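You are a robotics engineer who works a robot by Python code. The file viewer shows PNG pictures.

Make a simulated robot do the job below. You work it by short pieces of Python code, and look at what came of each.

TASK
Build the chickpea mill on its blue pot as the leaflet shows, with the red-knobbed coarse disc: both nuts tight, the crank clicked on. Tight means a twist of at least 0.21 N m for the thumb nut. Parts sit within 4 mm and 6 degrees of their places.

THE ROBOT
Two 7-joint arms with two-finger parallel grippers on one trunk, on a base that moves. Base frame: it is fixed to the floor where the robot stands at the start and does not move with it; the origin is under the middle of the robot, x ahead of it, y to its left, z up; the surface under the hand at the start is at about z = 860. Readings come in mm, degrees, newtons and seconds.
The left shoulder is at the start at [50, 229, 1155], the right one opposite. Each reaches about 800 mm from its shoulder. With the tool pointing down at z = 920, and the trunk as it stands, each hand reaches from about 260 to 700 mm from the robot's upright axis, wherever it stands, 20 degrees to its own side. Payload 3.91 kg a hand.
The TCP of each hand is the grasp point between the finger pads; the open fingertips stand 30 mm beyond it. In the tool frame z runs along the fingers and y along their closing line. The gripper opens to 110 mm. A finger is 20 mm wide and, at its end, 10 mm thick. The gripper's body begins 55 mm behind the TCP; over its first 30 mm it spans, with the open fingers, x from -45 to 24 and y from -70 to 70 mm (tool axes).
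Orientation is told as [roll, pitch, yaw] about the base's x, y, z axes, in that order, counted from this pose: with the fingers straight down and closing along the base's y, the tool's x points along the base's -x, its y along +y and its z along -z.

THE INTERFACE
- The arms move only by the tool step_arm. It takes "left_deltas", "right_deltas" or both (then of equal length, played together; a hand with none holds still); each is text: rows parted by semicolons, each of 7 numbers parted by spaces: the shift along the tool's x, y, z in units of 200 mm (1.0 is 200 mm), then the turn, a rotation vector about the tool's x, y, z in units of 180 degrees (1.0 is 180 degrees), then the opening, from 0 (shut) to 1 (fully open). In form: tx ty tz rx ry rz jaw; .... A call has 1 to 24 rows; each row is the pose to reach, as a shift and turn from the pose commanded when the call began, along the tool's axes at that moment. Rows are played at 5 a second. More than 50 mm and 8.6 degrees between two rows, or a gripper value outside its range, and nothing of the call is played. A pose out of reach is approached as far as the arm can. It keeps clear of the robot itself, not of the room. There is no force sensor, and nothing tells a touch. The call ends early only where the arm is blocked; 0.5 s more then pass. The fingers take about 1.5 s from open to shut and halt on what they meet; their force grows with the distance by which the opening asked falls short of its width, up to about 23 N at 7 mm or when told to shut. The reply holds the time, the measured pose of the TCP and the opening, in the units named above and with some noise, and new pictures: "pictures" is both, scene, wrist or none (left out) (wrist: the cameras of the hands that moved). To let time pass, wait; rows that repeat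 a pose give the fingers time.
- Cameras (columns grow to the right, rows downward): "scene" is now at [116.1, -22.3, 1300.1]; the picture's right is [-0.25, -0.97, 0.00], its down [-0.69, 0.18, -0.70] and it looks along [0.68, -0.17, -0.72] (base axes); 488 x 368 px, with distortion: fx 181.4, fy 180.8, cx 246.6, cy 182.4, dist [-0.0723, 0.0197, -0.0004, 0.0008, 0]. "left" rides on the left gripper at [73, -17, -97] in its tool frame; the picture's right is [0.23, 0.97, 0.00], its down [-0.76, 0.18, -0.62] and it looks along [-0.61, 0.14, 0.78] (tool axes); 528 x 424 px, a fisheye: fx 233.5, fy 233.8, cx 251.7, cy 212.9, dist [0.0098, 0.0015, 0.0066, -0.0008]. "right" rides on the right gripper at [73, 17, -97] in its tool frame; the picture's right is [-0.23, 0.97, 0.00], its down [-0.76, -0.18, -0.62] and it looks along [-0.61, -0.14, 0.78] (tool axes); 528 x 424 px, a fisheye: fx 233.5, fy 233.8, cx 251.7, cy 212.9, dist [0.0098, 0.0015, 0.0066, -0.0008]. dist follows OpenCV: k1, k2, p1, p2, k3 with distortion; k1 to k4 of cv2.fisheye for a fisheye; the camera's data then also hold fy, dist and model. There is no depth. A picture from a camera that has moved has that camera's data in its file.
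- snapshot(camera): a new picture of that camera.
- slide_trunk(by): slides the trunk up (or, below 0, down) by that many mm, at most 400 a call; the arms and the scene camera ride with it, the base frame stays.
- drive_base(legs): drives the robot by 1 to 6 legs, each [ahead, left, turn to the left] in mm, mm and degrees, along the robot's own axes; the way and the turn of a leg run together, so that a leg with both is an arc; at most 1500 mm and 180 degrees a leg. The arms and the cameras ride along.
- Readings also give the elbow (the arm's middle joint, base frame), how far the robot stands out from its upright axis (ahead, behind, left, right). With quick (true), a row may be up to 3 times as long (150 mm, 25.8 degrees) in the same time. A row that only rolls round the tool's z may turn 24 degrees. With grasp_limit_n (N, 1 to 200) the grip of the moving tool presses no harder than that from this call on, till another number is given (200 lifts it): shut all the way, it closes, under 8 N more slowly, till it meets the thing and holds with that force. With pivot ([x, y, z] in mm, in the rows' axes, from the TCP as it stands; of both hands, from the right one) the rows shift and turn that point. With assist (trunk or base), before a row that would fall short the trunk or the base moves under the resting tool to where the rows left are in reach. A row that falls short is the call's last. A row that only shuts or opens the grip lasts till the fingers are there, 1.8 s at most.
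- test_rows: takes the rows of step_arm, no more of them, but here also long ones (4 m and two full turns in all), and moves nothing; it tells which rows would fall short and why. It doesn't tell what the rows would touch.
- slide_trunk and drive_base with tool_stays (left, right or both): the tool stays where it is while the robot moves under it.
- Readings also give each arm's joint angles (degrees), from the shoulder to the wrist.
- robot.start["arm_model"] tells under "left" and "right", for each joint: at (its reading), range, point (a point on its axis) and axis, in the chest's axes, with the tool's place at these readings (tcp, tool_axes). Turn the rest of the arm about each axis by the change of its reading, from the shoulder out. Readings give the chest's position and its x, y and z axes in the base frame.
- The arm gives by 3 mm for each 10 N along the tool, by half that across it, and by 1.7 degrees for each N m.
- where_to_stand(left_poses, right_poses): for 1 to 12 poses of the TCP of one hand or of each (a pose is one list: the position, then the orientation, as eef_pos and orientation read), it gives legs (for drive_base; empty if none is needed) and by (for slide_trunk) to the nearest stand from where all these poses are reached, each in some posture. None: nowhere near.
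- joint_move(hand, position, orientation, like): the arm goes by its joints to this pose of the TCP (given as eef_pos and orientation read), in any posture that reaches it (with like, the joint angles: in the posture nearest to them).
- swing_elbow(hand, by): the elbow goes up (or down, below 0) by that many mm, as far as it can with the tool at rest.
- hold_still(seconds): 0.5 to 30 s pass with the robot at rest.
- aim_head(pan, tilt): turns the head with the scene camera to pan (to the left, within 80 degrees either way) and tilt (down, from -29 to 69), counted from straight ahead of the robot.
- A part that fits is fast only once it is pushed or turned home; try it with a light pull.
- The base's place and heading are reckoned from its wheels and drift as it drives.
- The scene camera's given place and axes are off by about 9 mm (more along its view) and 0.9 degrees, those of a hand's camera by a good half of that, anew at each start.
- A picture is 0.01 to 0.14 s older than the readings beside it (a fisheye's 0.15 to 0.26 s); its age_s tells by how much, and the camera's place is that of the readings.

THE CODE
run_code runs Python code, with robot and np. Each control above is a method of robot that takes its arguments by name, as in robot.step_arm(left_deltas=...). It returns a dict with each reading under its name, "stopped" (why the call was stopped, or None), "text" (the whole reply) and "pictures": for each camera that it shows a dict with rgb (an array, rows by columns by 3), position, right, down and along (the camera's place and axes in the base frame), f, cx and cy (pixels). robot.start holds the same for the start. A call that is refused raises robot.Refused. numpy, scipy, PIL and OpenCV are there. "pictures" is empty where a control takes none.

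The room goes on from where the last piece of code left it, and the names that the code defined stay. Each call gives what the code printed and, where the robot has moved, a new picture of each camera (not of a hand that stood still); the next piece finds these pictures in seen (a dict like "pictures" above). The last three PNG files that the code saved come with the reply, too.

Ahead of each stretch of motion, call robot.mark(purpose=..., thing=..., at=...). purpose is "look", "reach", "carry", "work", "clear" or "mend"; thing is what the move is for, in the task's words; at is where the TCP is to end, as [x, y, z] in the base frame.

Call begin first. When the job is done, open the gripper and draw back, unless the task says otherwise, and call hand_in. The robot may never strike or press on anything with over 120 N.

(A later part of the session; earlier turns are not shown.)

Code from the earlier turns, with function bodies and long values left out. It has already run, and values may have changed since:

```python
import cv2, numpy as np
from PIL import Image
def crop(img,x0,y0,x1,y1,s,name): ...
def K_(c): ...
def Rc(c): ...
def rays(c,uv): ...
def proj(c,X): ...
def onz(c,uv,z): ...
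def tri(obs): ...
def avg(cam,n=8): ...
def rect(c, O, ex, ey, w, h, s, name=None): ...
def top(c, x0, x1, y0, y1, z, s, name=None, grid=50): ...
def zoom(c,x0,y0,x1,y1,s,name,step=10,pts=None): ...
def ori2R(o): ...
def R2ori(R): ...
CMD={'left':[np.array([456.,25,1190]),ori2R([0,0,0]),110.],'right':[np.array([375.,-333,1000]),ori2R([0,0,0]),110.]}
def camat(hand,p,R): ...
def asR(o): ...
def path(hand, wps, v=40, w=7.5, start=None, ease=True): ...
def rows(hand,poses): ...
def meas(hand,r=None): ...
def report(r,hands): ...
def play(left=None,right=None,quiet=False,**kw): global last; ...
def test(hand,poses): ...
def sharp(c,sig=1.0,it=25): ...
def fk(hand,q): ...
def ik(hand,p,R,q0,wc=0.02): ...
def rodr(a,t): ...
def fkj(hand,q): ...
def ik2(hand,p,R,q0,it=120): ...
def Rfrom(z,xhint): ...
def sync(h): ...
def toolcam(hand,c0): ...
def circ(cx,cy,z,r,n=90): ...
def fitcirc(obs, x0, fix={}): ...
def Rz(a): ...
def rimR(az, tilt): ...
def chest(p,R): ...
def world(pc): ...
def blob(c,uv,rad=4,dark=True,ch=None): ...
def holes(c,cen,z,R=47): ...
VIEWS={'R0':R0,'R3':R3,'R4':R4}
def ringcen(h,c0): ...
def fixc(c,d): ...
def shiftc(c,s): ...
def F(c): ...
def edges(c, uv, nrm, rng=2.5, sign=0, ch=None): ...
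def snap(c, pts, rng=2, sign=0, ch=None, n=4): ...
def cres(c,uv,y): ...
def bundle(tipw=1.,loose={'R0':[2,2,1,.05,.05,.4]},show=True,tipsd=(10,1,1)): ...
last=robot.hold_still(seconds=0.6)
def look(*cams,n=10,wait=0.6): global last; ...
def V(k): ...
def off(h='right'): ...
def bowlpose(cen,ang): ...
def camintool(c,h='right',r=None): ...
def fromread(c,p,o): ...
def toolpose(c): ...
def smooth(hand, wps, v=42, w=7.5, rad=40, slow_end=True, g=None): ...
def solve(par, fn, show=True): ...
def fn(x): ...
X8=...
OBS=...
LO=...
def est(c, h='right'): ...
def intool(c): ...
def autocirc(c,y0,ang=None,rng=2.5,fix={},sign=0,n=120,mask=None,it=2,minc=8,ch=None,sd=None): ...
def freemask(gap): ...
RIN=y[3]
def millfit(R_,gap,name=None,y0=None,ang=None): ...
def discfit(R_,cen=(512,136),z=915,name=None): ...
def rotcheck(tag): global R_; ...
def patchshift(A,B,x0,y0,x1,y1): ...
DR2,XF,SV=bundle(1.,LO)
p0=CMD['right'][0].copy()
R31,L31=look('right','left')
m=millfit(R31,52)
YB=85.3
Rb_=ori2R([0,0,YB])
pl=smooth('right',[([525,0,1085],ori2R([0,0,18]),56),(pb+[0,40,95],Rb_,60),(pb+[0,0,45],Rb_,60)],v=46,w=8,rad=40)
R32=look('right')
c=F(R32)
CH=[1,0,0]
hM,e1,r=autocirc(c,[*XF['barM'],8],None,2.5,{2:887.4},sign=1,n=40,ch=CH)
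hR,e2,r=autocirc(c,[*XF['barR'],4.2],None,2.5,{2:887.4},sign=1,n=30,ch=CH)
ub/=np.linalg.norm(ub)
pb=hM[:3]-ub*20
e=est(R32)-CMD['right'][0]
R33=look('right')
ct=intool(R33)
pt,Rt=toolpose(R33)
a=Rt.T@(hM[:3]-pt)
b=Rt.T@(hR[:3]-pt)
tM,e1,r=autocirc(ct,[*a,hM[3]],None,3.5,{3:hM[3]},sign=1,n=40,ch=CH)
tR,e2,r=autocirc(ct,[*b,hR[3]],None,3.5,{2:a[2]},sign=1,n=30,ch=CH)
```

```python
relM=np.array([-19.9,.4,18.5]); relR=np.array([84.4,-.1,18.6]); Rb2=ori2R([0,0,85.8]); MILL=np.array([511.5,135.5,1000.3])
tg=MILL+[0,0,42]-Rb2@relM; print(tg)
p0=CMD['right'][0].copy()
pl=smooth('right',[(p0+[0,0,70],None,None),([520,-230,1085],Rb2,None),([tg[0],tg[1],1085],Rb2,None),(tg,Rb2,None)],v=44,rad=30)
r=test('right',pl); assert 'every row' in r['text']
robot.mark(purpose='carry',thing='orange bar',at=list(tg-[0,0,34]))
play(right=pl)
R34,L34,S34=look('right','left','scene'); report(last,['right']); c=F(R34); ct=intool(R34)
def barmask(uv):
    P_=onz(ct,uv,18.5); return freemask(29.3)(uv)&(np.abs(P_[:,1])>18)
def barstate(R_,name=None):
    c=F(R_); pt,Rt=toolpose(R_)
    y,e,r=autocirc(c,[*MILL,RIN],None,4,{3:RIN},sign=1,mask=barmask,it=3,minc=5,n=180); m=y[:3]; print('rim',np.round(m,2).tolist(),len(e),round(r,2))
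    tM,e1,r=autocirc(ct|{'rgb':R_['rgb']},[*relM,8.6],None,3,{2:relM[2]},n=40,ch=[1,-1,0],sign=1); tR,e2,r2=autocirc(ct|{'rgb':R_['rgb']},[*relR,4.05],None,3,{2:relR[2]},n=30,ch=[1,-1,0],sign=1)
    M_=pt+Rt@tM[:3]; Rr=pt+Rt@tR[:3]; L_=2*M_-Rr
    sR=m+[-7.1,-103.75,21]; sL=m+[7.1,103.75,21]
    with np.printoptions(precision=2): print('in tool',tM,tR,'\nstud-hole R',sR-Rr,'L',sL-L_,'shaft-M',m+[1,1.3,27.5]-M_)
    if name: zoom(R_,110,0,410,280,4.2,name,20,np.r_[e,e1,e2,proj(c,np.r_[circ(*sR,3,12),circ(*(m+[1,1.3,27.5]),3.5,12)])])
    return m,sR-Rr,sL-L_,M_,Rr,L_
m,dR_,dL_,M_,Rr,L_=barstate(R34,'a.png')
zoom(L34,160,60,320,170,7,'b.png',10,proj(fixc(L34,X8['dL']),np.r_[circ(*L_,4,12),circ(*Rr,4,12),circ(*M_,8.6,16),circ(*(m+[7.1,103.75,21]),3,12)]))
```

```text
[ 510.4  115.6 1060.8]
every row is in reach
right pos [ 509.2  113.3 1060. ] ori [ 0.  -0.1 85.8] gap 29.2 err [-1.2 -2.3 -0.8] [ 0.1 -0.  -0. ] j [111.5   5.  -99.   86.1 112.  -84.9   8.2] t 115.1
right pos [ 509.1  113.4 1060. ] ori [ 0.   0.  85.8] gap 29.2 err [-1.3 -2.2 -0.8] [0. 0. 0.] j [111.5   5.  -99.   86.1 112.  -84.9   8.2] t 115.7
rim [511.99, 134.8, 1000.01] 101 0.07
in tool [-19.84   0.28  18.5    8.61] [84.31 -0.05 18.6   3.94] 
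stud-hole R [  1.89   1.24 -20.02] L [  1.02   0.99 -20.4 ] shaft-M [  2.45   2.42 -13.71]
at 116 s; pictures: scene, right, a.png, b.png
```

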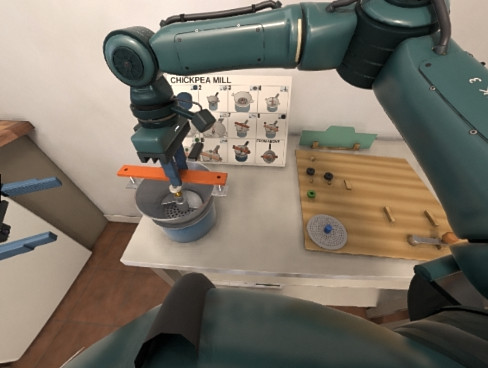

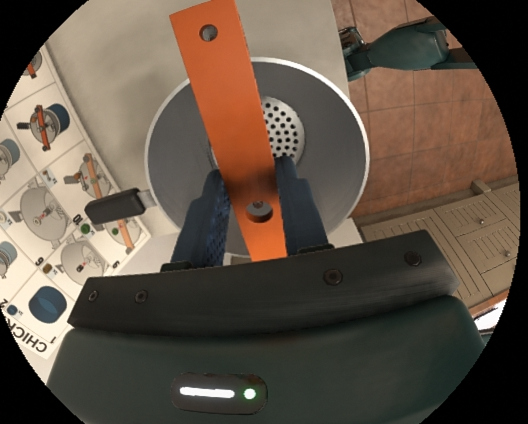

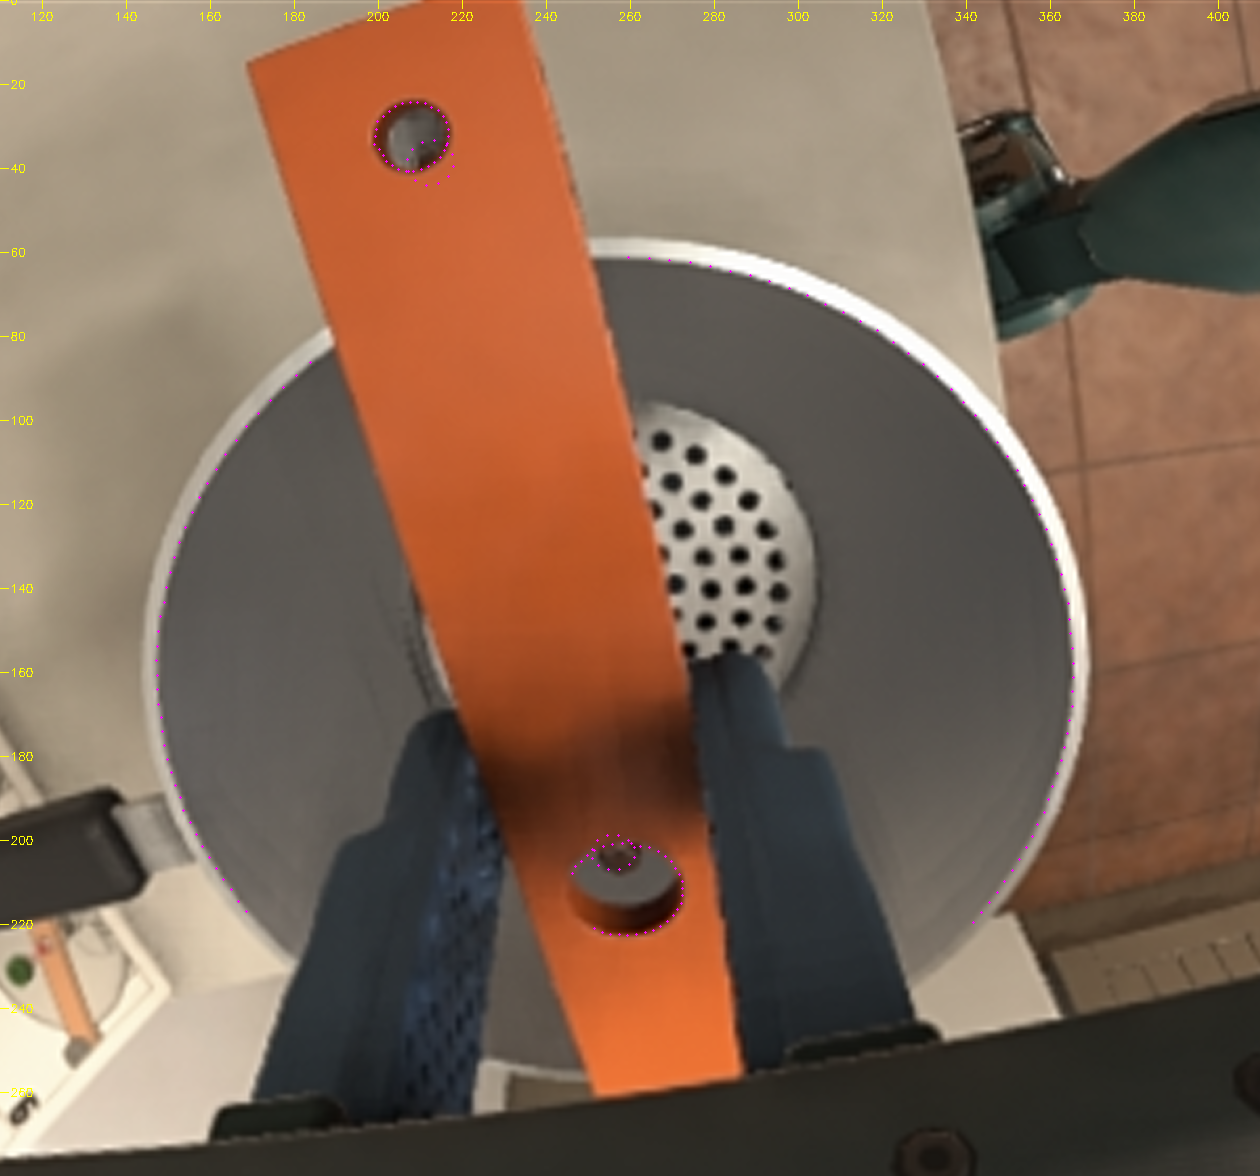

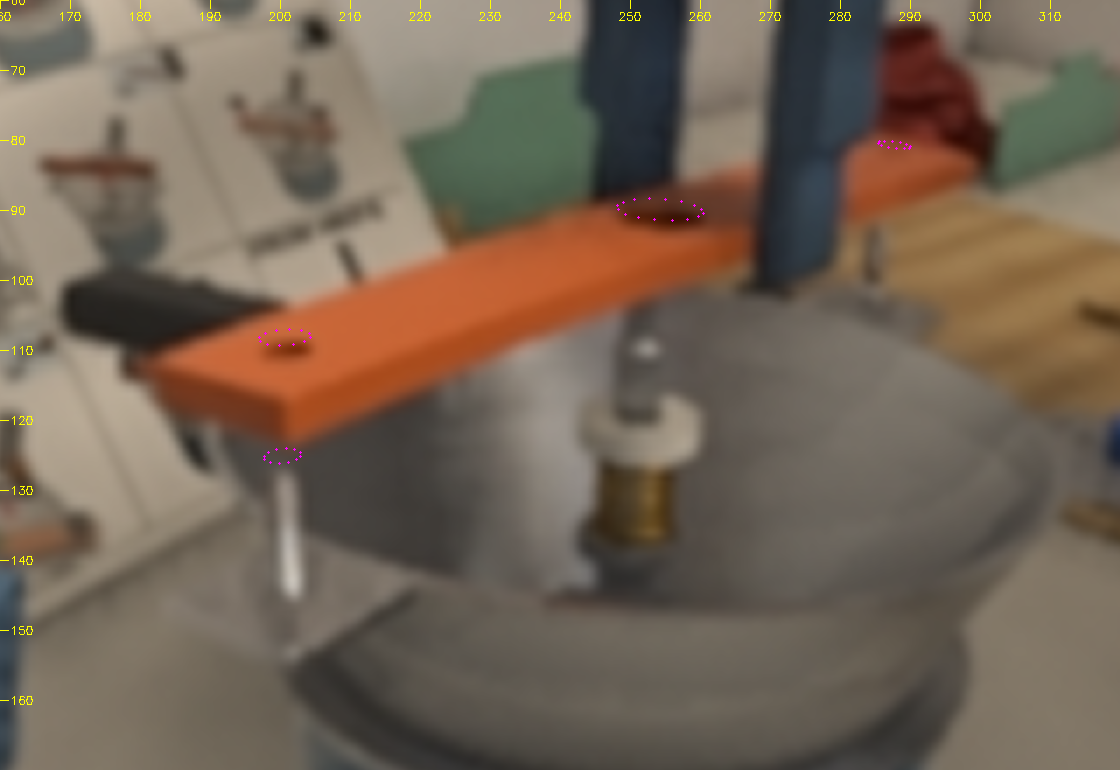

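```python
def nudge(dp,dyaw=0,about=None,v=3):
    p0,R0_=CMD['right'][0].copy(),CMD['right'][1]; Q=Rz(dyaw)
    a=p0 if about is None else p0+R0_@about
    return path('right',[(a+Q@(p0-a)+np.array(dp),Q@R0_,None,v)])
d=(dR_+dL_)/2; yw=np.degrees((dR_[0]-dL_[0])/208); print(d,yw)
play(right=nudge([d[0],d[1],-8.5],yw,relM),quiet=True)
R35,L35=look('right','left'); report(last,['right'])
m,dR_,dL_,M_,Rr,L_=barstate(R35)
c=F(R35); zoom(R35,188,12,228,52,16,'a.png',10,proj(c,np.r_[circ(*(m+[-7.1,-103.75,21]),3,12),circ(*(Rr-[0,0,8]),4,24)]))
zoom(L35,175,100,235,160,12,'b.png',10,proj(fixc(L35,X8['dL']),np.r_[circ(*L_,4,12),circ(*(m+[7.1,103.75,21]),3,12),circ(*(m+[7.1,103.75,0]),3,12)]))
```

```text
[  1.5   1.1 -20.2] 0.23969618116015567
right pos [ 511.7  115.6 1050.5] ori [ 0.1  0.  86.2] gap 29.2 err [-0.3 -1.1 -1.8] [0.  0.1 0.2] j [110.6   4.7 -99.4  85.6 111.2 -84.4   7.5] t 117.4
rim [512.24, 135.02, 1000.71] 103 0.09
in tool [-19.85   0.25  18.5    8.59] [84.34 -0.06 18.6   3.97] 
stud-hole R [ -1.24  -0.59 -12.22] L [ -0.22  -1.05 -12.64] shaft-M [ 0.27  0.48 -5.93]
at 117 s; pictures: scene, right, a.png, b.png
```

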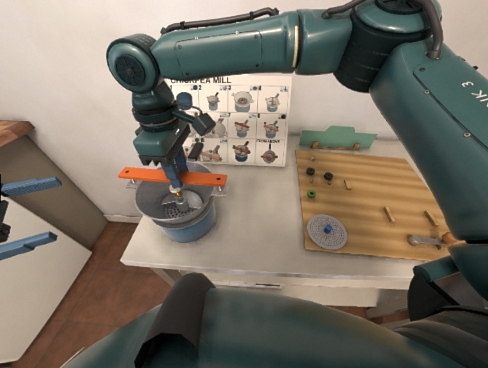

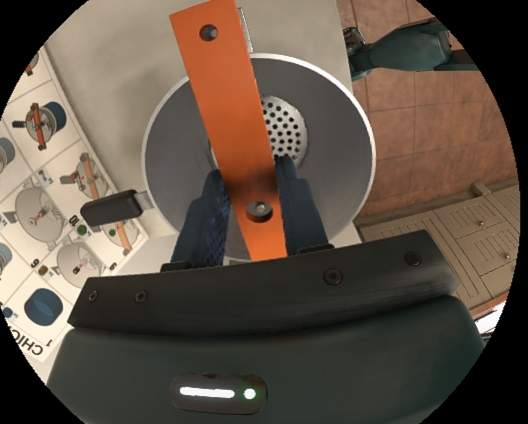

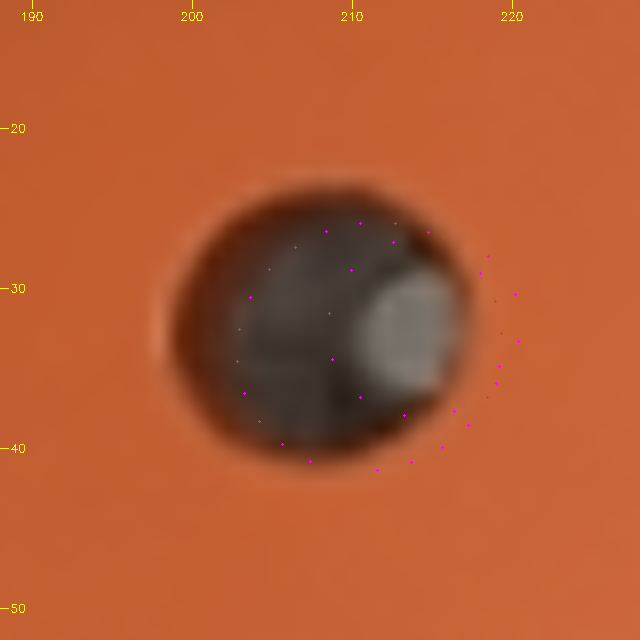

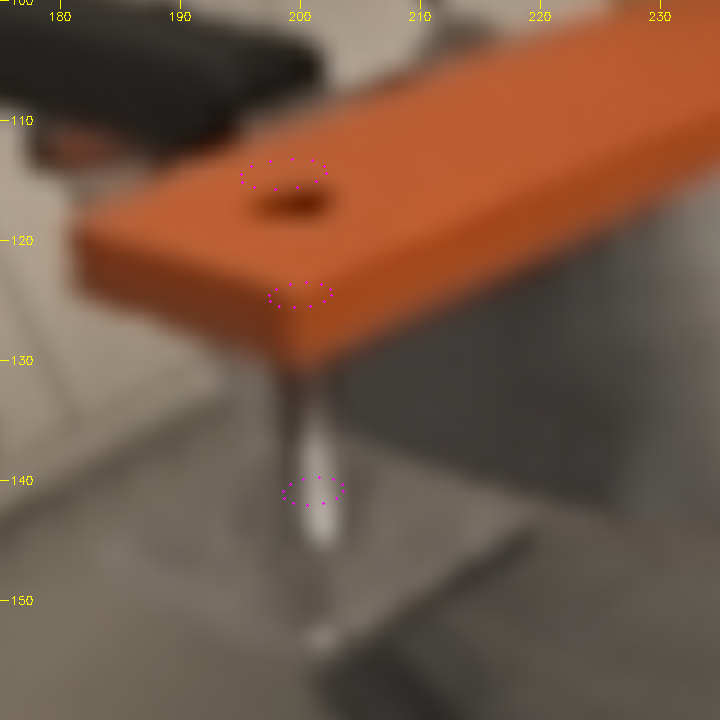

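```python
d=(dR_+dL_)/2; yw=np.degrees((dR_[0]-dL_[0])/208)
play(right=nudge([d[0]*.55,d[1]*.55,-2],yw*.5,relM),quiet=True)
play(right=nudge([0,0,-9],0,relM),quiet=True)
R36,L36=look('right','left'); report(last,['right'])
m,dR_,dL_,M_,Rr,L_=barstate(R36)
c=F(R36); zoom(R36,188,12,228,52,16,'a.png',10,proj(c,np.r_[circ(*(m+[-7.1,-103.75,21]),3,12)]))
zoom(L36,175,100,235,160,12,'b.png',10,proj(fixc(L36,X8['dL']),np.r_[circ(*L_,4,12),circ(*(m+[7.1,103.75,21]),3,12),circ(*(m+[7.1,103.75,0]),3,12)]))
```

```text
right pos [ 511.5  115.3 1042.1] ori [ 0.1  0.1 85.8] gap 29.2 err [-0.  -1.   0.8] [-0.1  0.1 -0.1] j [ 109.6    4.9 -100.    86.3  110.2  -83.5    8.3] t 119.3
rim [511.83, 135.82, 1000.97] 102 0.09
in tool [-19.92   0.23  18.5    8.65] [84.37 -0.12 18.6   3.99] 
stud-hole R [-0.8   0.48 -1.72] L [-1.73 -0.06 -2.14] shaft-M [-0.27  1.51  4.57]
at 119 s; pictures: scene, right, a.png, b.png
```

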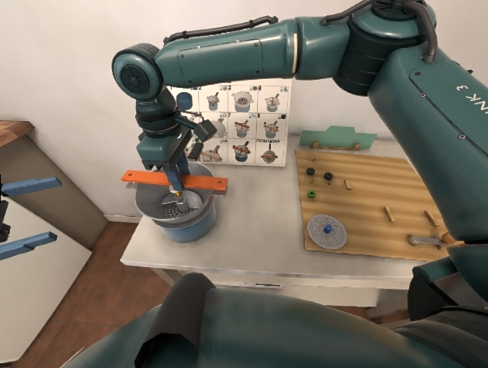

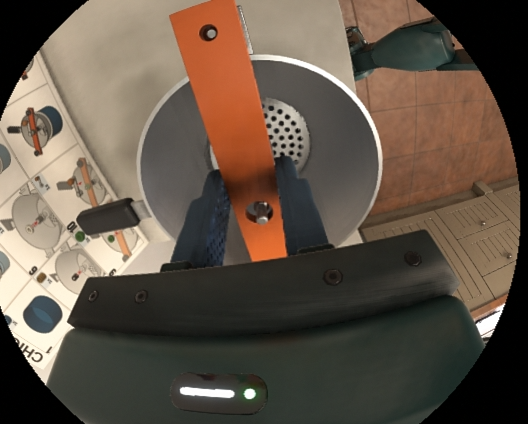

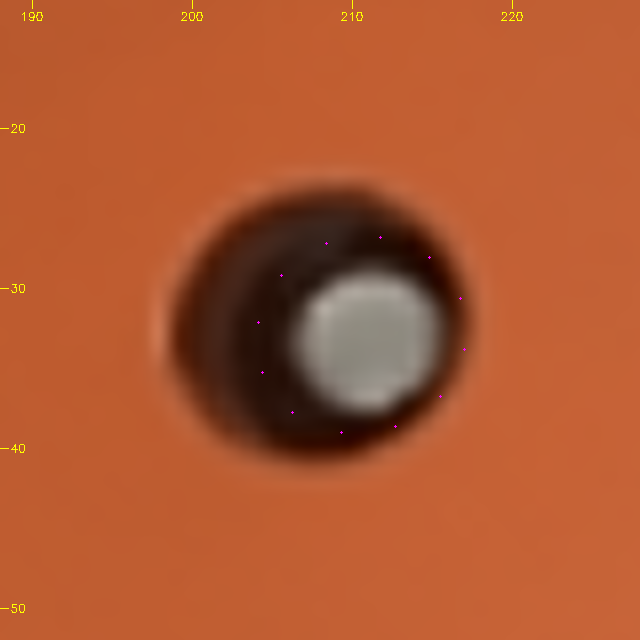

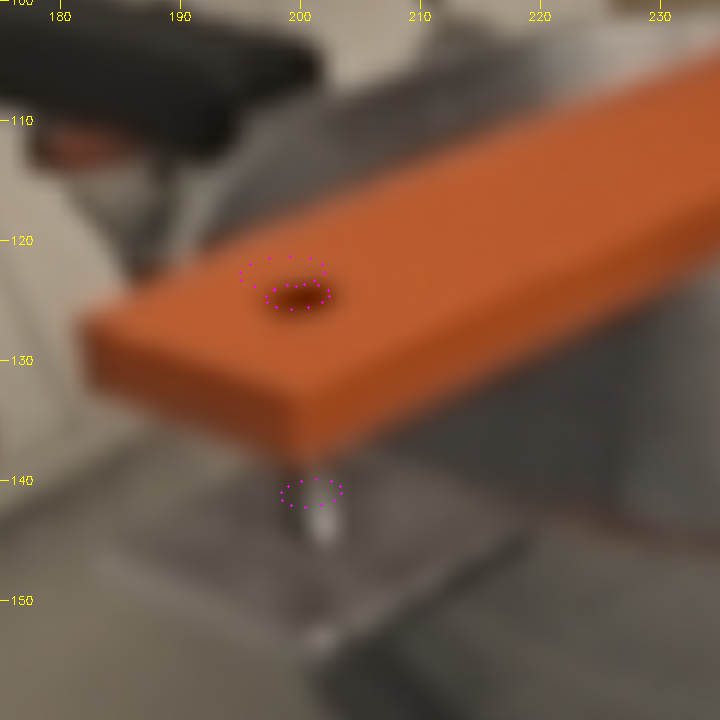

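```python
play(right=nudge([-.7,.1,-15.2],0,relM,3.2),quiet=True)
R37,L37=look('right','left'); report(last,['right'])
m,dR_,dL_,M_,Rr,L_=barstate(R37,'a.png')
zoom(L37,165,80,320,170,7,'b.png',10)
```

```text
right pos [ 512.3  115.2 1025.4] ori [ 0.1  0.1 85.8] gap 29.2 err [ 1.5 -1.2 -0.7] [-0.1  0.1 -0.1] j [ 109.1    4.6 -102.    86.7  109.9  -81.3    8.3] t 121.2
rim [512.99, 134.74, 1000.48] 99 0.07
in tool [-19.98   0.31  18.5    8.7 ] [84.76 -0.23 18.6   4.37] 
stud-hole R [-1.16  0.36 13.96] L [-1.45 -1.1  14.07] shaft-M [-0.3   0.93 20.51]
at 121 s; pictures: scene, right, a.png, b.png
```

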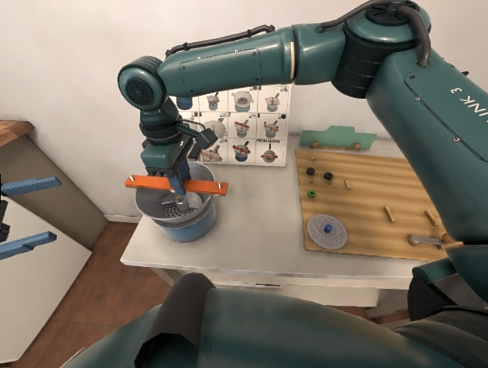

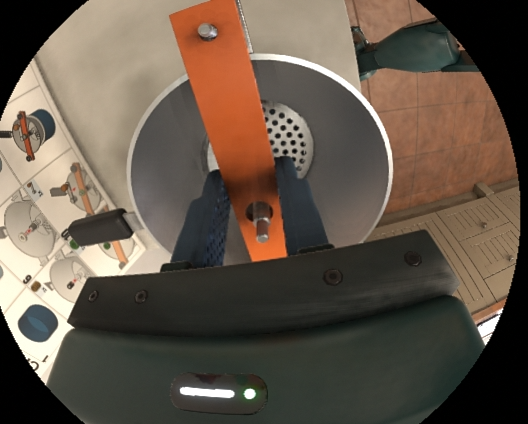

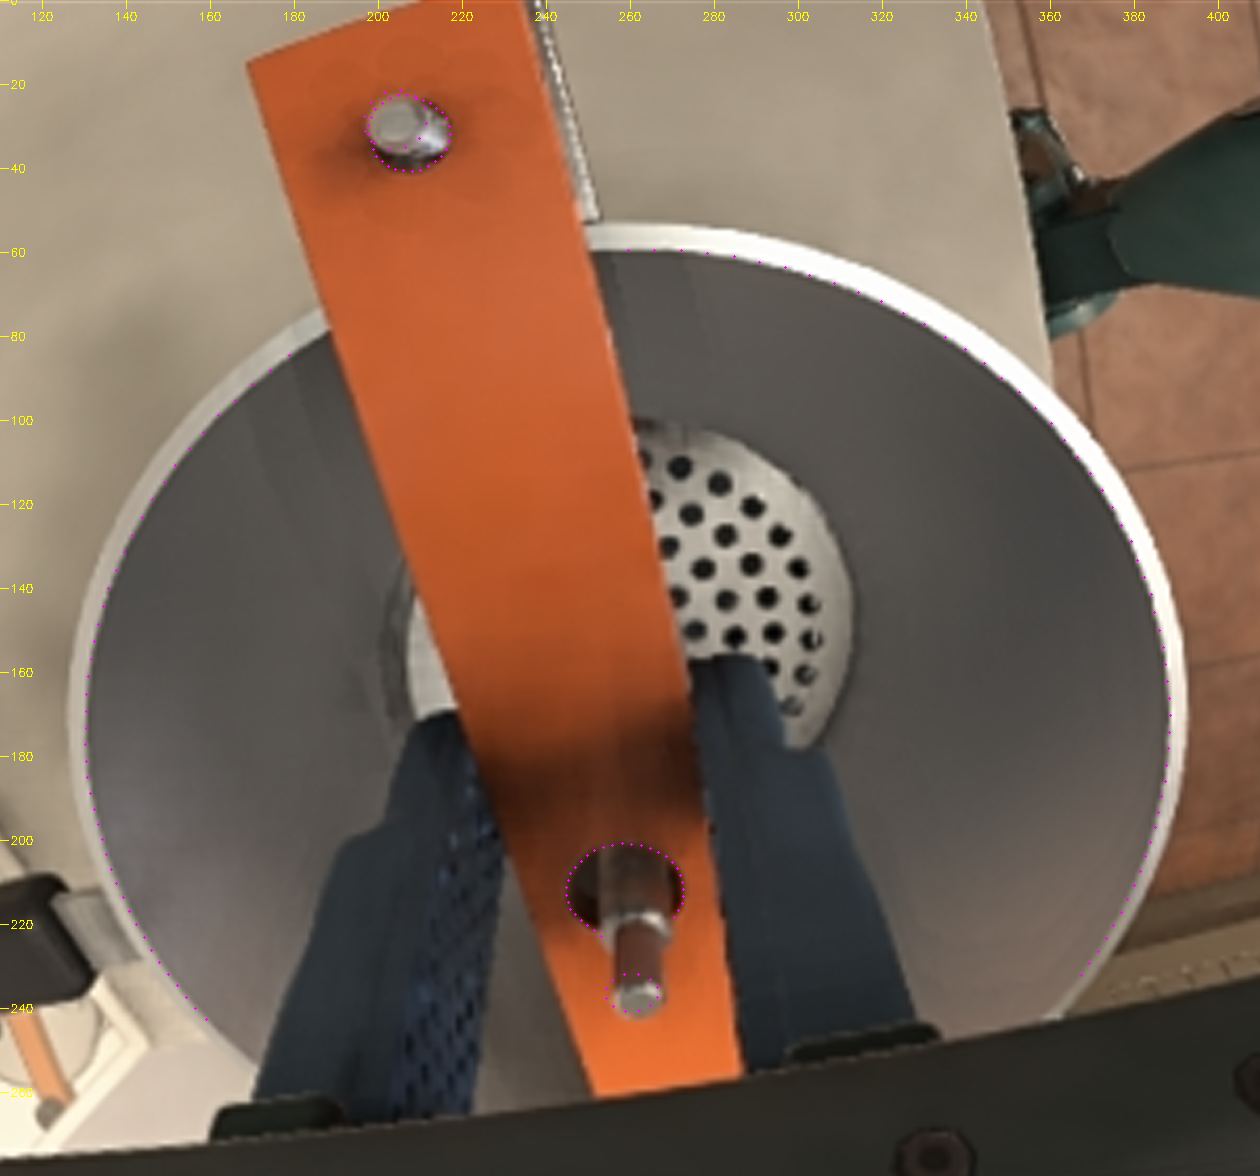

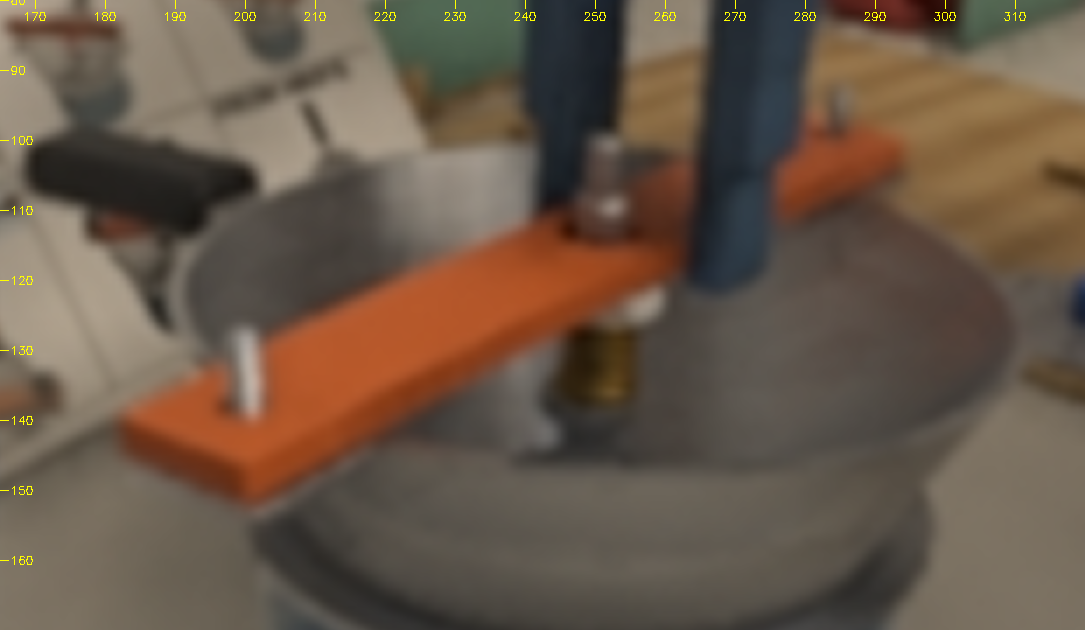

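```python
p0=CMD['right'][0].copy()
robot.mark(purpose='clear',thing='orange bar',at=list(p0+[0,0,50]))
play(right=path('right',[(None,None,44)]),quiet=True)
play(right=path('right',[(p0+[0,0,50],None,46,25)]),quiet=True)
R38,L38,S38=look('right','left','scene'); report(last,['right']); VIEWS['R38']=R38
def millmask(R_,gap):
    c=F(R_); fm=freemask(gap); un=np.array([np.cos(np.radians(-3.9)),np.sin(np.radians(-3.9))])
    return lambda uv: fm(uv)&(np.abs((onz(c,uv,1003)[:,:2]-MILL[:2])@un)>24)
def millfit2(R_,gap,show=True):
    y,e,r=autocirc(F(R_),[*MILL,RIN],None,4,{3:RIN},sign=1,mask=millmask(R_,gap),it=3,minc=5,n=180)
    if show: print('rim',np.round(y[:3],2).tolist(),len(e),round(r,2))
    return y[:3]
MILL=np.array([512.5,135.2,1000.4]); m=millfit2(R38,46); c=F(R38)
zoom(R38,130,0,400,280,4.2,'a.png',20,proj(c,np.r_[circ(*(m+[-7.1,-103.75,21]),3,12),circ(*(m+[7.1,103.75,21]),3,12),circ(*(m+[1,1.3,27.5]),3.5,12)]))
pn=np.array([687.6,-294.6,901.]); Rn=ori2R([0,0,150])
pl=smooth('right',[([560,-20,1080],ori2R([0,0,105]),46),(pn+[-10,25,80],Rn,46),(pn+[0,0,32],Rn,46)],v=45,w=8,rad=40)
r=test('right',pl); assert 'every row' in r['text']
robot.mark(purpose='reach',thing='first thumb nut',at=list(pn))
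play(right=pl)
R39=look('right'); report(last,['right']); VIEWS['R39']=R39; c=F(R39); print(est(R39)-CMD['right'][0])
zoom(R39,200,110,310,220,9,'b.png',10,proj(c,np.r_[circ(*XF['nutA'],3,12),circ(*XF['nutA'],13.5,36)]))
```

```text
right pos [ 510.4  115.9 1076.5] ori [ 0.1  0.  85.8] gap 46.2 err [-0.4 -0.5  0.4] [ 0.   0.1 -0.1] j [112.7   4.5 -97.5  84.  113.2 -87.1   7.1] t 124.0
rim [512.33, 134.48, 1001.62] 104 0.09
every row is in reach
right pos [ 686.8 -294.4  933. ] ori [  0.1  -0.1 150.1] gap 46.2 err [-0.8  0.2  0. ] [-0.   0.1  0.1] j [  96.6   63.5 -105.5   89.8   93.   -80.5 -108.9] t 127.0
right pos [ 686.7 -293.9  932.7] ori [  0.1  -0.1 150. ] gap 46.2 err [-0.9  0.7 -0.3] [-0.   0.1  0. ] j [  96.5   63.4 -105.5   89.8   93.   -80.5 -108.8] t 127.6
[-0.   1.5  0.7]
at 128 s; pictures: scene, right, a.png, b.png
```

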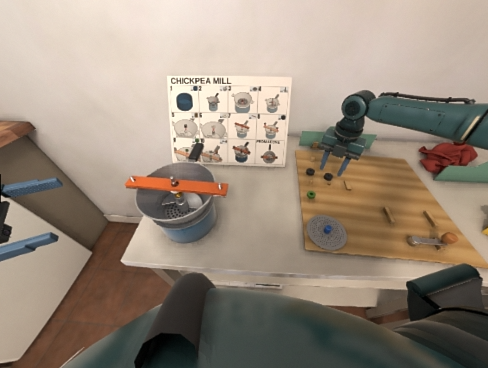

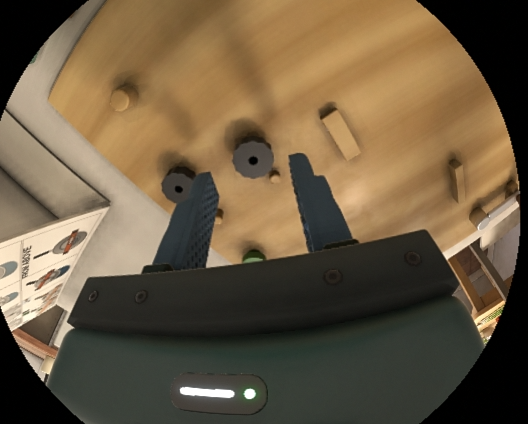

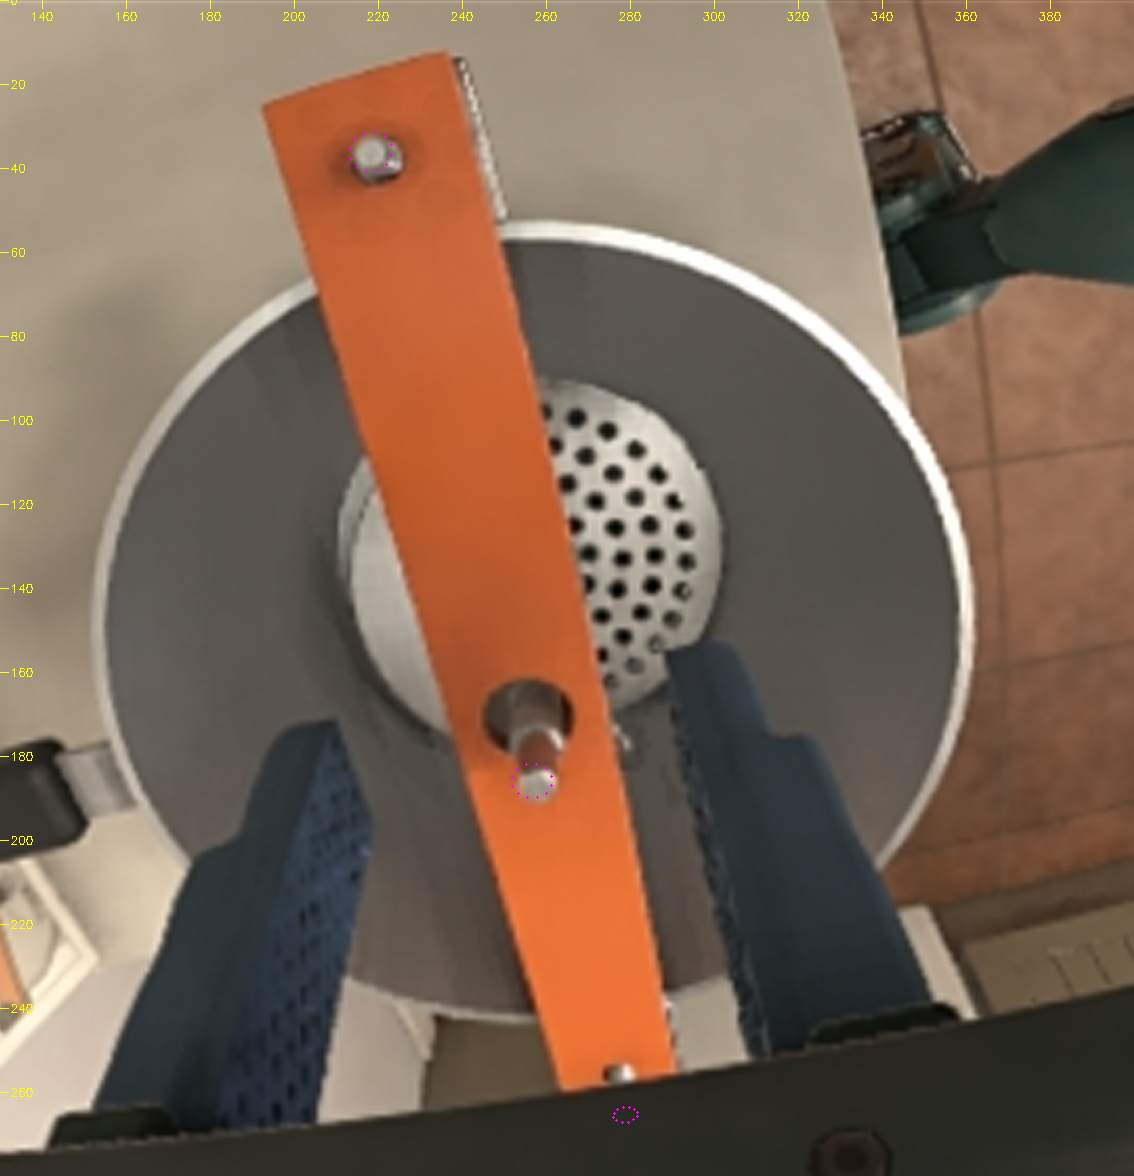

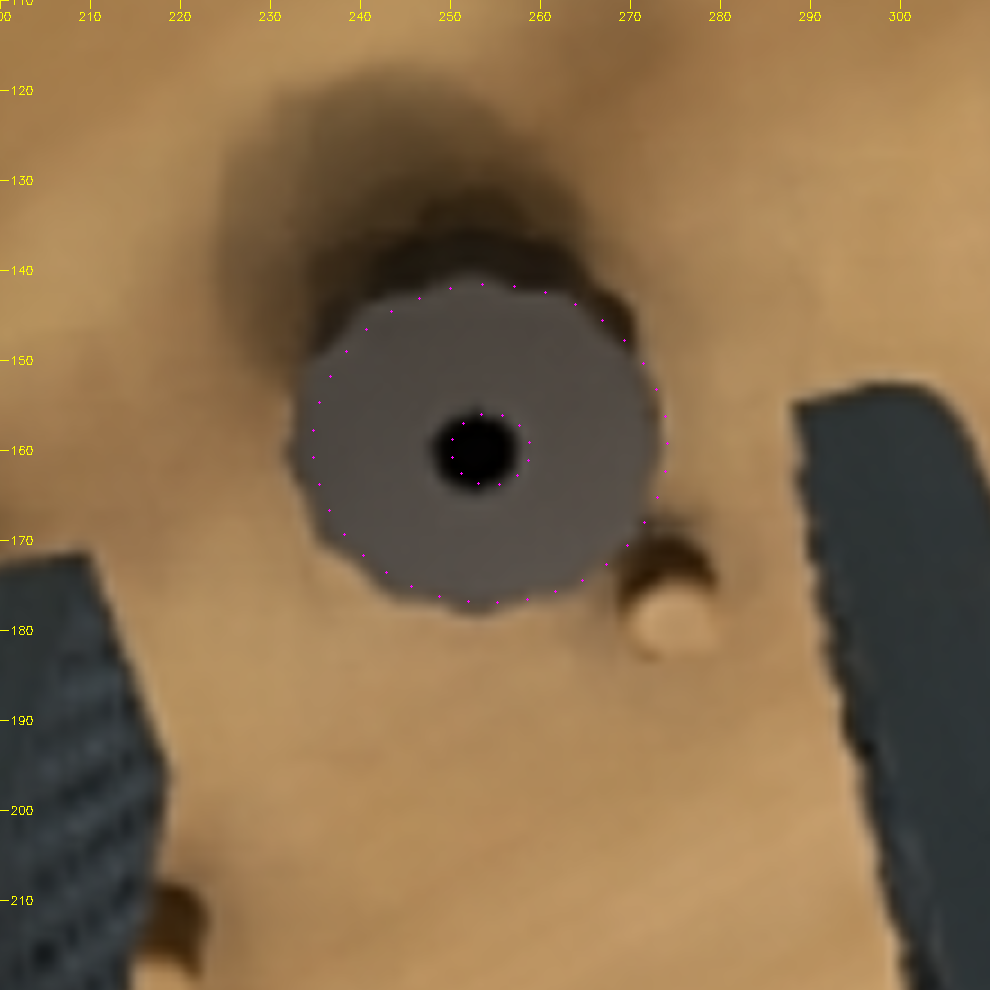

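```python
def nuthole(R_,uv=(251.5,183),rad=9):
    return blob(R_,uv,rad)
b=blob(R39,[252.8,160],7.5); nA=onz(c,[b],884.3)[0]; print(nA); OBS.append(('R39','nutA',b,1)); OBS.append(('R39','nutB',blob(R39,[178.3,188.7],6),1)); LO['R39']=[.7,.7,.8,.1,.1,.1]
pt,Rt=toolpose(R39); print('nut in tool',Rt.T@(nA-pt))
d=np.r_[nA[:2],901.3]-est(R39); p0=CMD['right'][0].copy(); print(d)
play(right=path('right',[(p0+d*[.8,.8,.6],None,42,12),(p0+d*[.8,.8,1],None,40,6),(None,None,0)]))
R40=look('right'); report(last,['right']); ct=intool(R40); pt,Rt=toolpose(R40); a=Rt.T@(nA-pt); print(a)
b=nuthole(R40,proj(ct,a)[0]); print(b,onz(ct,[b],a[2]))
zoom(R40,200,130,310,230,10,'a.png',10,proj(ct,np.r_[circ(*a,3,12),circ(*a,14,36),circ(a[0],a[1],a[2]+10,14,36)]))
```

```text
[ 688.3 -293.7  884.3]
nut in tool [ 0.7  1.  50.1]
[  0.7  -0.6 -32.4]
right pos [ 688.7 -296.   899.9] ori [  0.2  -0.1 150. ] gap 26.4 err [ 0.5 -0.9 -0.7] [-0.1  0.2  0. ] j [  92.5   62.6 -106.    88.4   91.5  -76.4 -109.1] t 129.4
right pos [ 688.7 -296.3  899.9] ori [  0.2  -0.1 150. ] gap 26.6 err [ 0.5 -1.2 -0.7] [-0.1  0.2  0. ] j [  92.5   62.7 -106.    88.4   91.5  -76.4 -109.1] t 130.0
[-0.5 -0.3 16.6]
[251.3 187.9] [[-0.4  0.1 16.6]]
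at 130 s; pictures: scene, right, a.png
```

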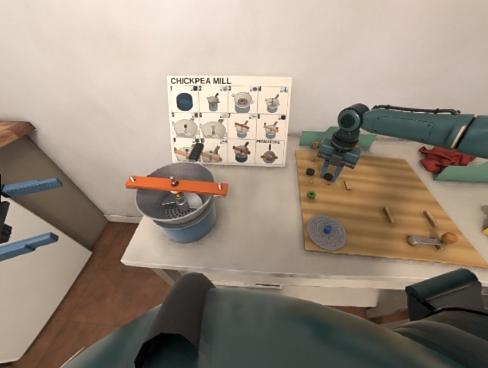

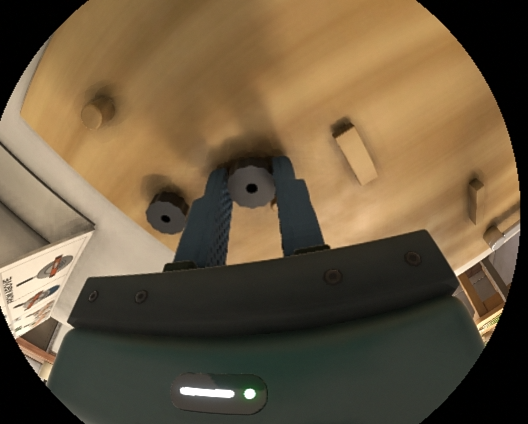

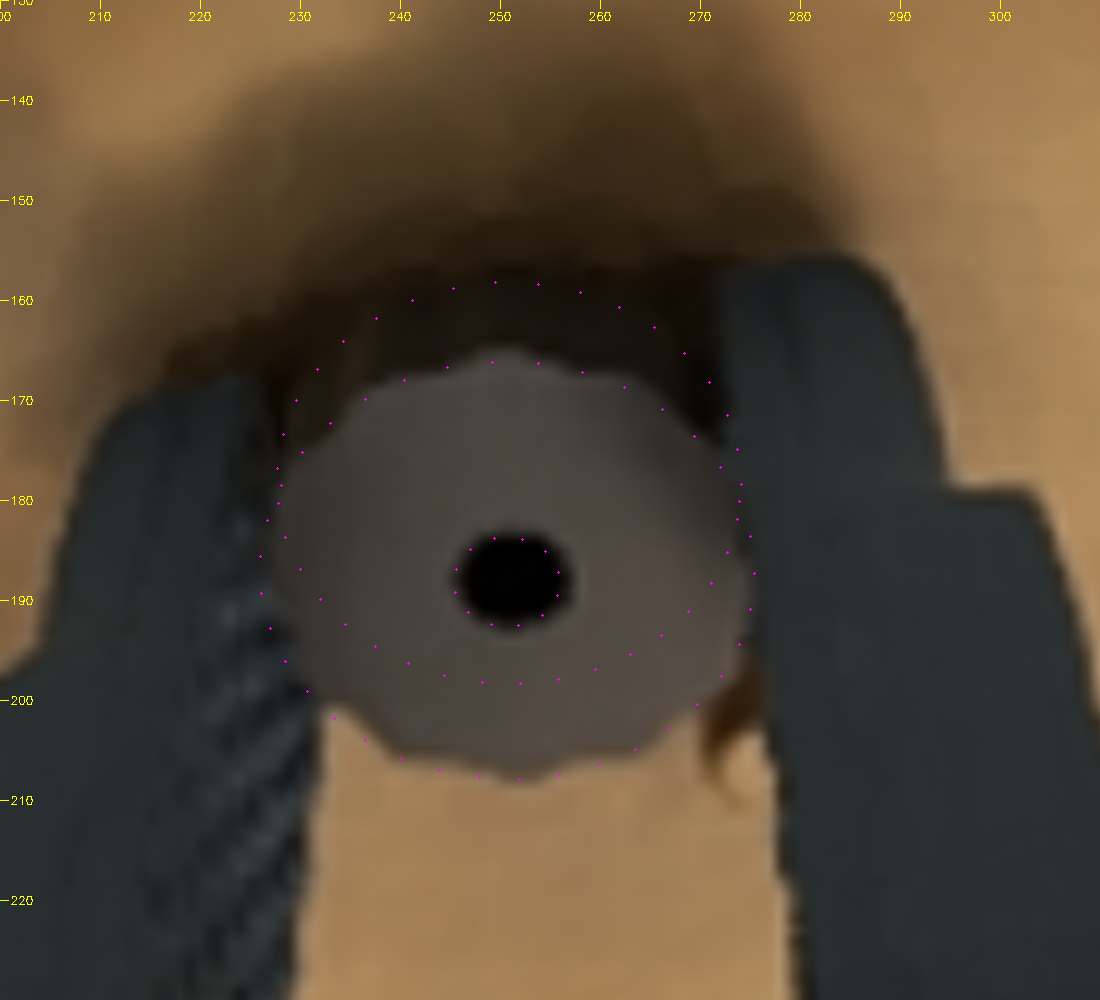

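```python
relN=np.array([-.4,.1,33.]); YN=195; Rn2=ori2R([0,0,YN]); SR=np.array([-7.1,-103.75,21.])
tg=MILL+SR+[0,0,29]-Rn2@relN; print(tg); p0=CMD['right'][0].copy()
pl=smooth('right',[(p0+[0,0,60],None,None),([590,-120,1088],ori2R([0,0,180]),None),([tg[0],tg[1],1088],Rn2,None),(tg,Rn2,None)],v=44,w=8,rad=30)
r=test('right',pl); assert 'every row' in r['text']
robot.mark(purpose='carry',thing='first thumb nut',at=list(tg-[0,0,30]))
play(right=pl)
R41,L41=look('right','left'); report(last,['right']); c=F(R41); g=26.5
m=millfit2(R41,g); pt,Rt=toolpose(R41); nb=pt+Rt@relN; print('stud-nut',m+SR-nb,nuthole(R41,[251.3,187.9]))
zoom(R41,200,110,310,220,9,'a.png',10,proj(c,np.r_[circ(*(m+SR),3,12),circ(*(m+SR-[0,0,14]),4,12)]))
zoom(L41,255,55,315,120,12,'b.png',10,proj(fixc(L41,X8['dL']),np.r_[circ(*(m+SR),3,12),circ(*nb,7,12),circ(*(nb+[0,0,16.4]),14,24)]))
```

```text
[ 505.8   31.7 1083.4]
every row is in reach
right pos [ 505.9   33.  1081.9] ori [   0.     0.  -164.9] gap 26.6 err [ 0.1  1.3 -1.5] [0.  0.  0.1] j [110.7  20.2 -92.7 101.5 110.  -90.5 -98.5] t 133.0
right pos [ 505.9   32.9 1082. ] ori [   0.     0.  -164.9] gap 26.6 err [ 0.1  1.2 -1.4] [0.  0.  0.1] j [110.7  20.2 -92.7 101.5 110.  -90.6 -98.6] t 133.6
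rim [512.79, 135.31, 1000.81] 122 0.07
stud-nut [ -1.   -1.9 -28.4] [251.3 187.9]
at 134 s; pictures: scene, right, a.png, b.png
```

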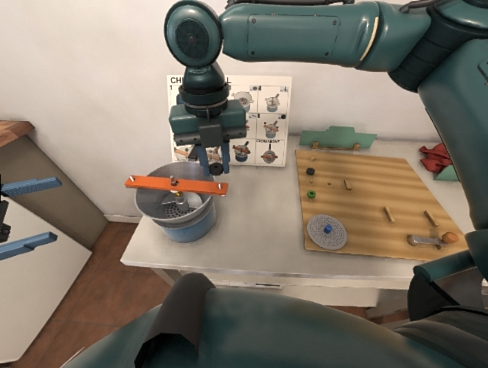

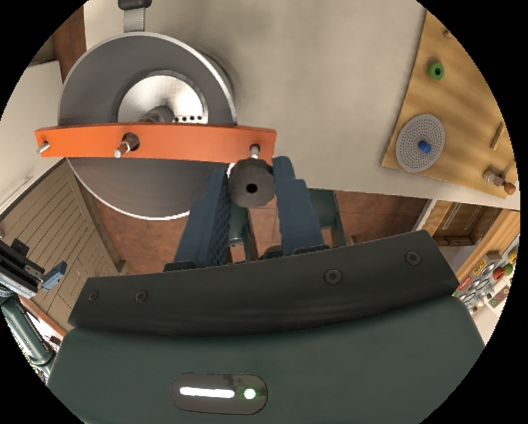

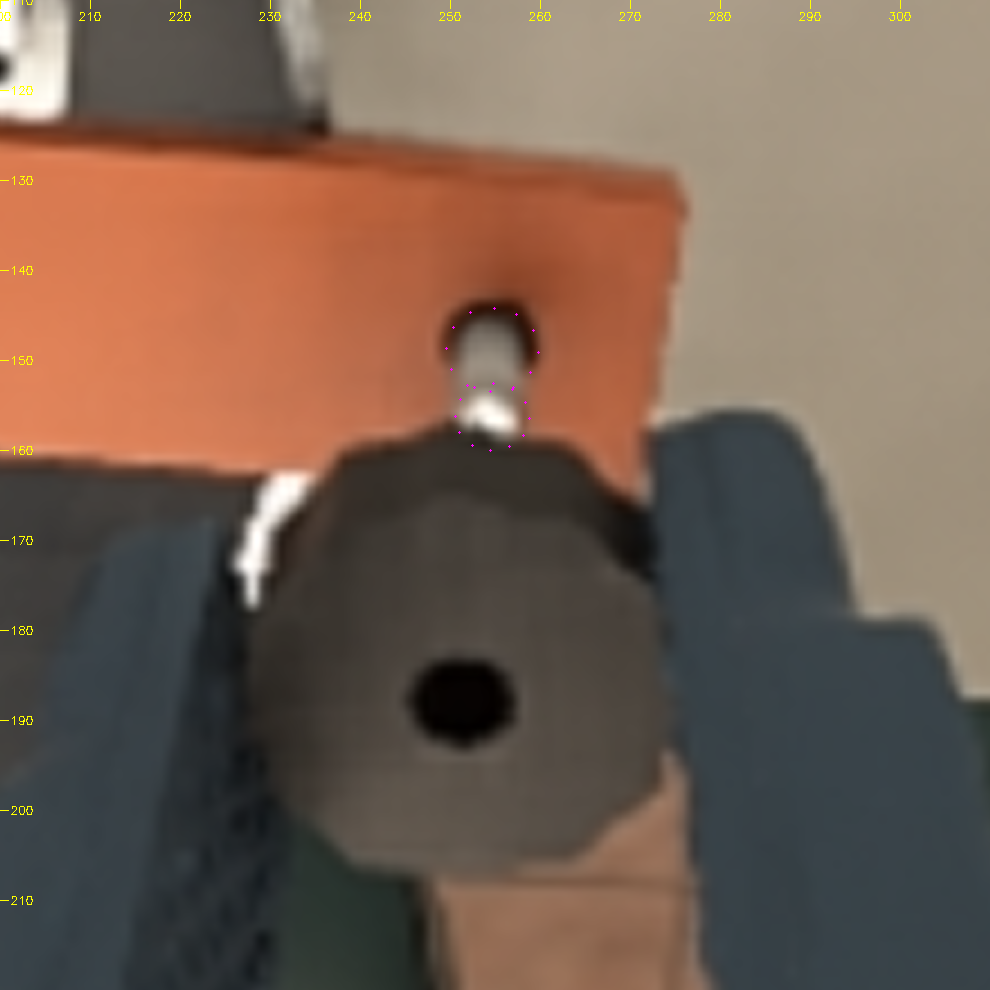

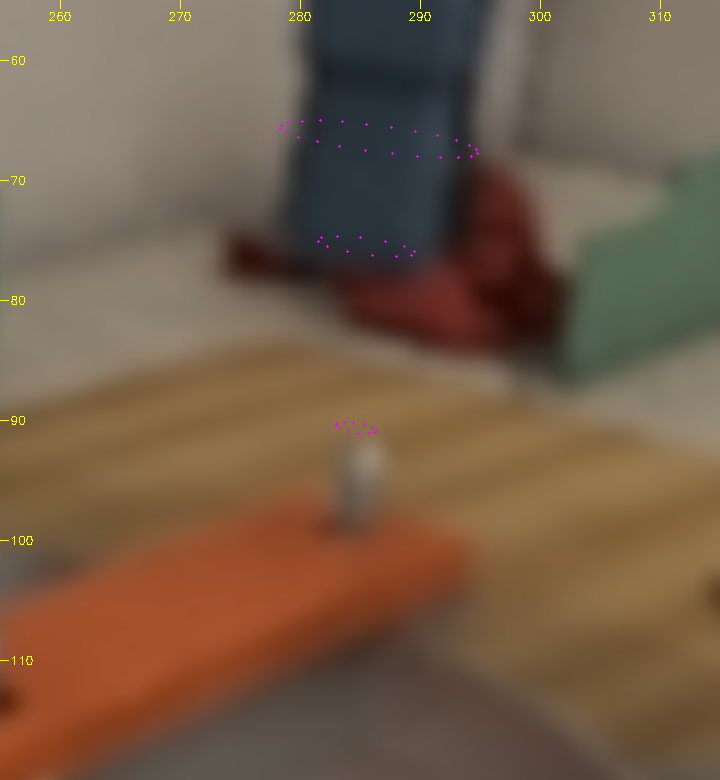

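```python
def nutstate(R_,S_,g=26.5,show=True):
    m=millfit2(R_,g,show); pt,Rt=toolpose(R_); nb=pt+Rt@relN; d=m+S_-nb
    if show: print('stud-nut',np.round(d,2).tolist(),'hole px',np.round(nuthole(R_,[251.3,187.9]),2).tolist())
    return m,d
SR=np.array([-7.1,-103.55,21.])
play(right=nudge([-.7,-1.3,-6],v=6)+[(CMD['right'][0]+[-.7,-1.3,z],CMD['right'][1],0) for z in (-14,-21,-25)],quiet=True)
R42=look('right'); report(last,['right']); m,d=nutstate(R42,SR)
```

```text
right pos [ 504.7   30.5 1058.5] ori [   0.     0.  -164.9] gap 26.6 err [-0.4  0.1  0.1] [0.  0.  0.1] j [108.4  20.9 -94.  103.7 107.4 -88.5 -97.6] t 135.5
rim [512.96, 135.85, 1000.0] 122 0.1
stud-nut [-0.08, 1.27, -5.22] hole px [251.28, 187.88]
at 136 s; pictures: scene, right
```

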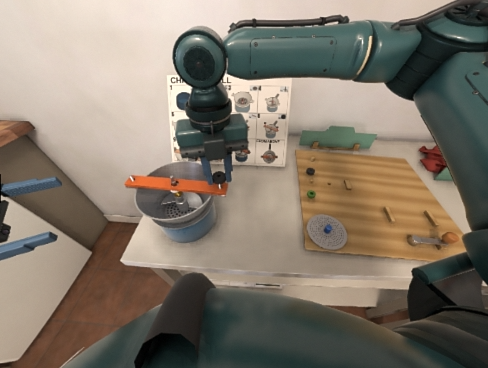

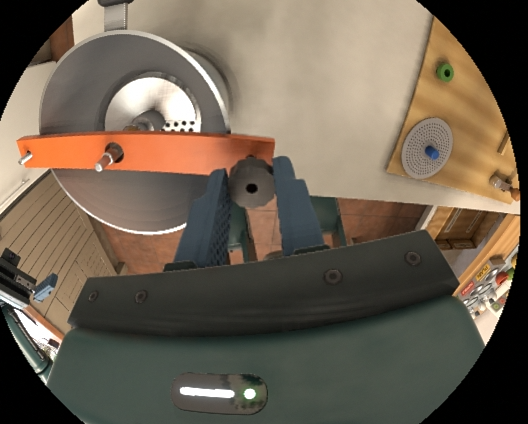

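```python
play(right=nudge([0,.8,-3.5],v=2),quiet=True)
R43=look('right'); report(last,['right']); m,d=nutstate(R43,SR)
```

```text
right pos [ 505.4   31.5 1055.1] ori [   0.     0.  -164.9] gap 26.6 err [0.3 0.3 0.2] [0.  0.  0.1] j [108.1  20.8 -94.2 103.9 107.  -88.2 -97.3] t 136.8
rim [513.11, 136.91, 999.83] 121 0.09
stud-nut [1.09, 0.3, -1.68] hole px [251.3, 187.9]
at 137 s; pictures: scene, right
```

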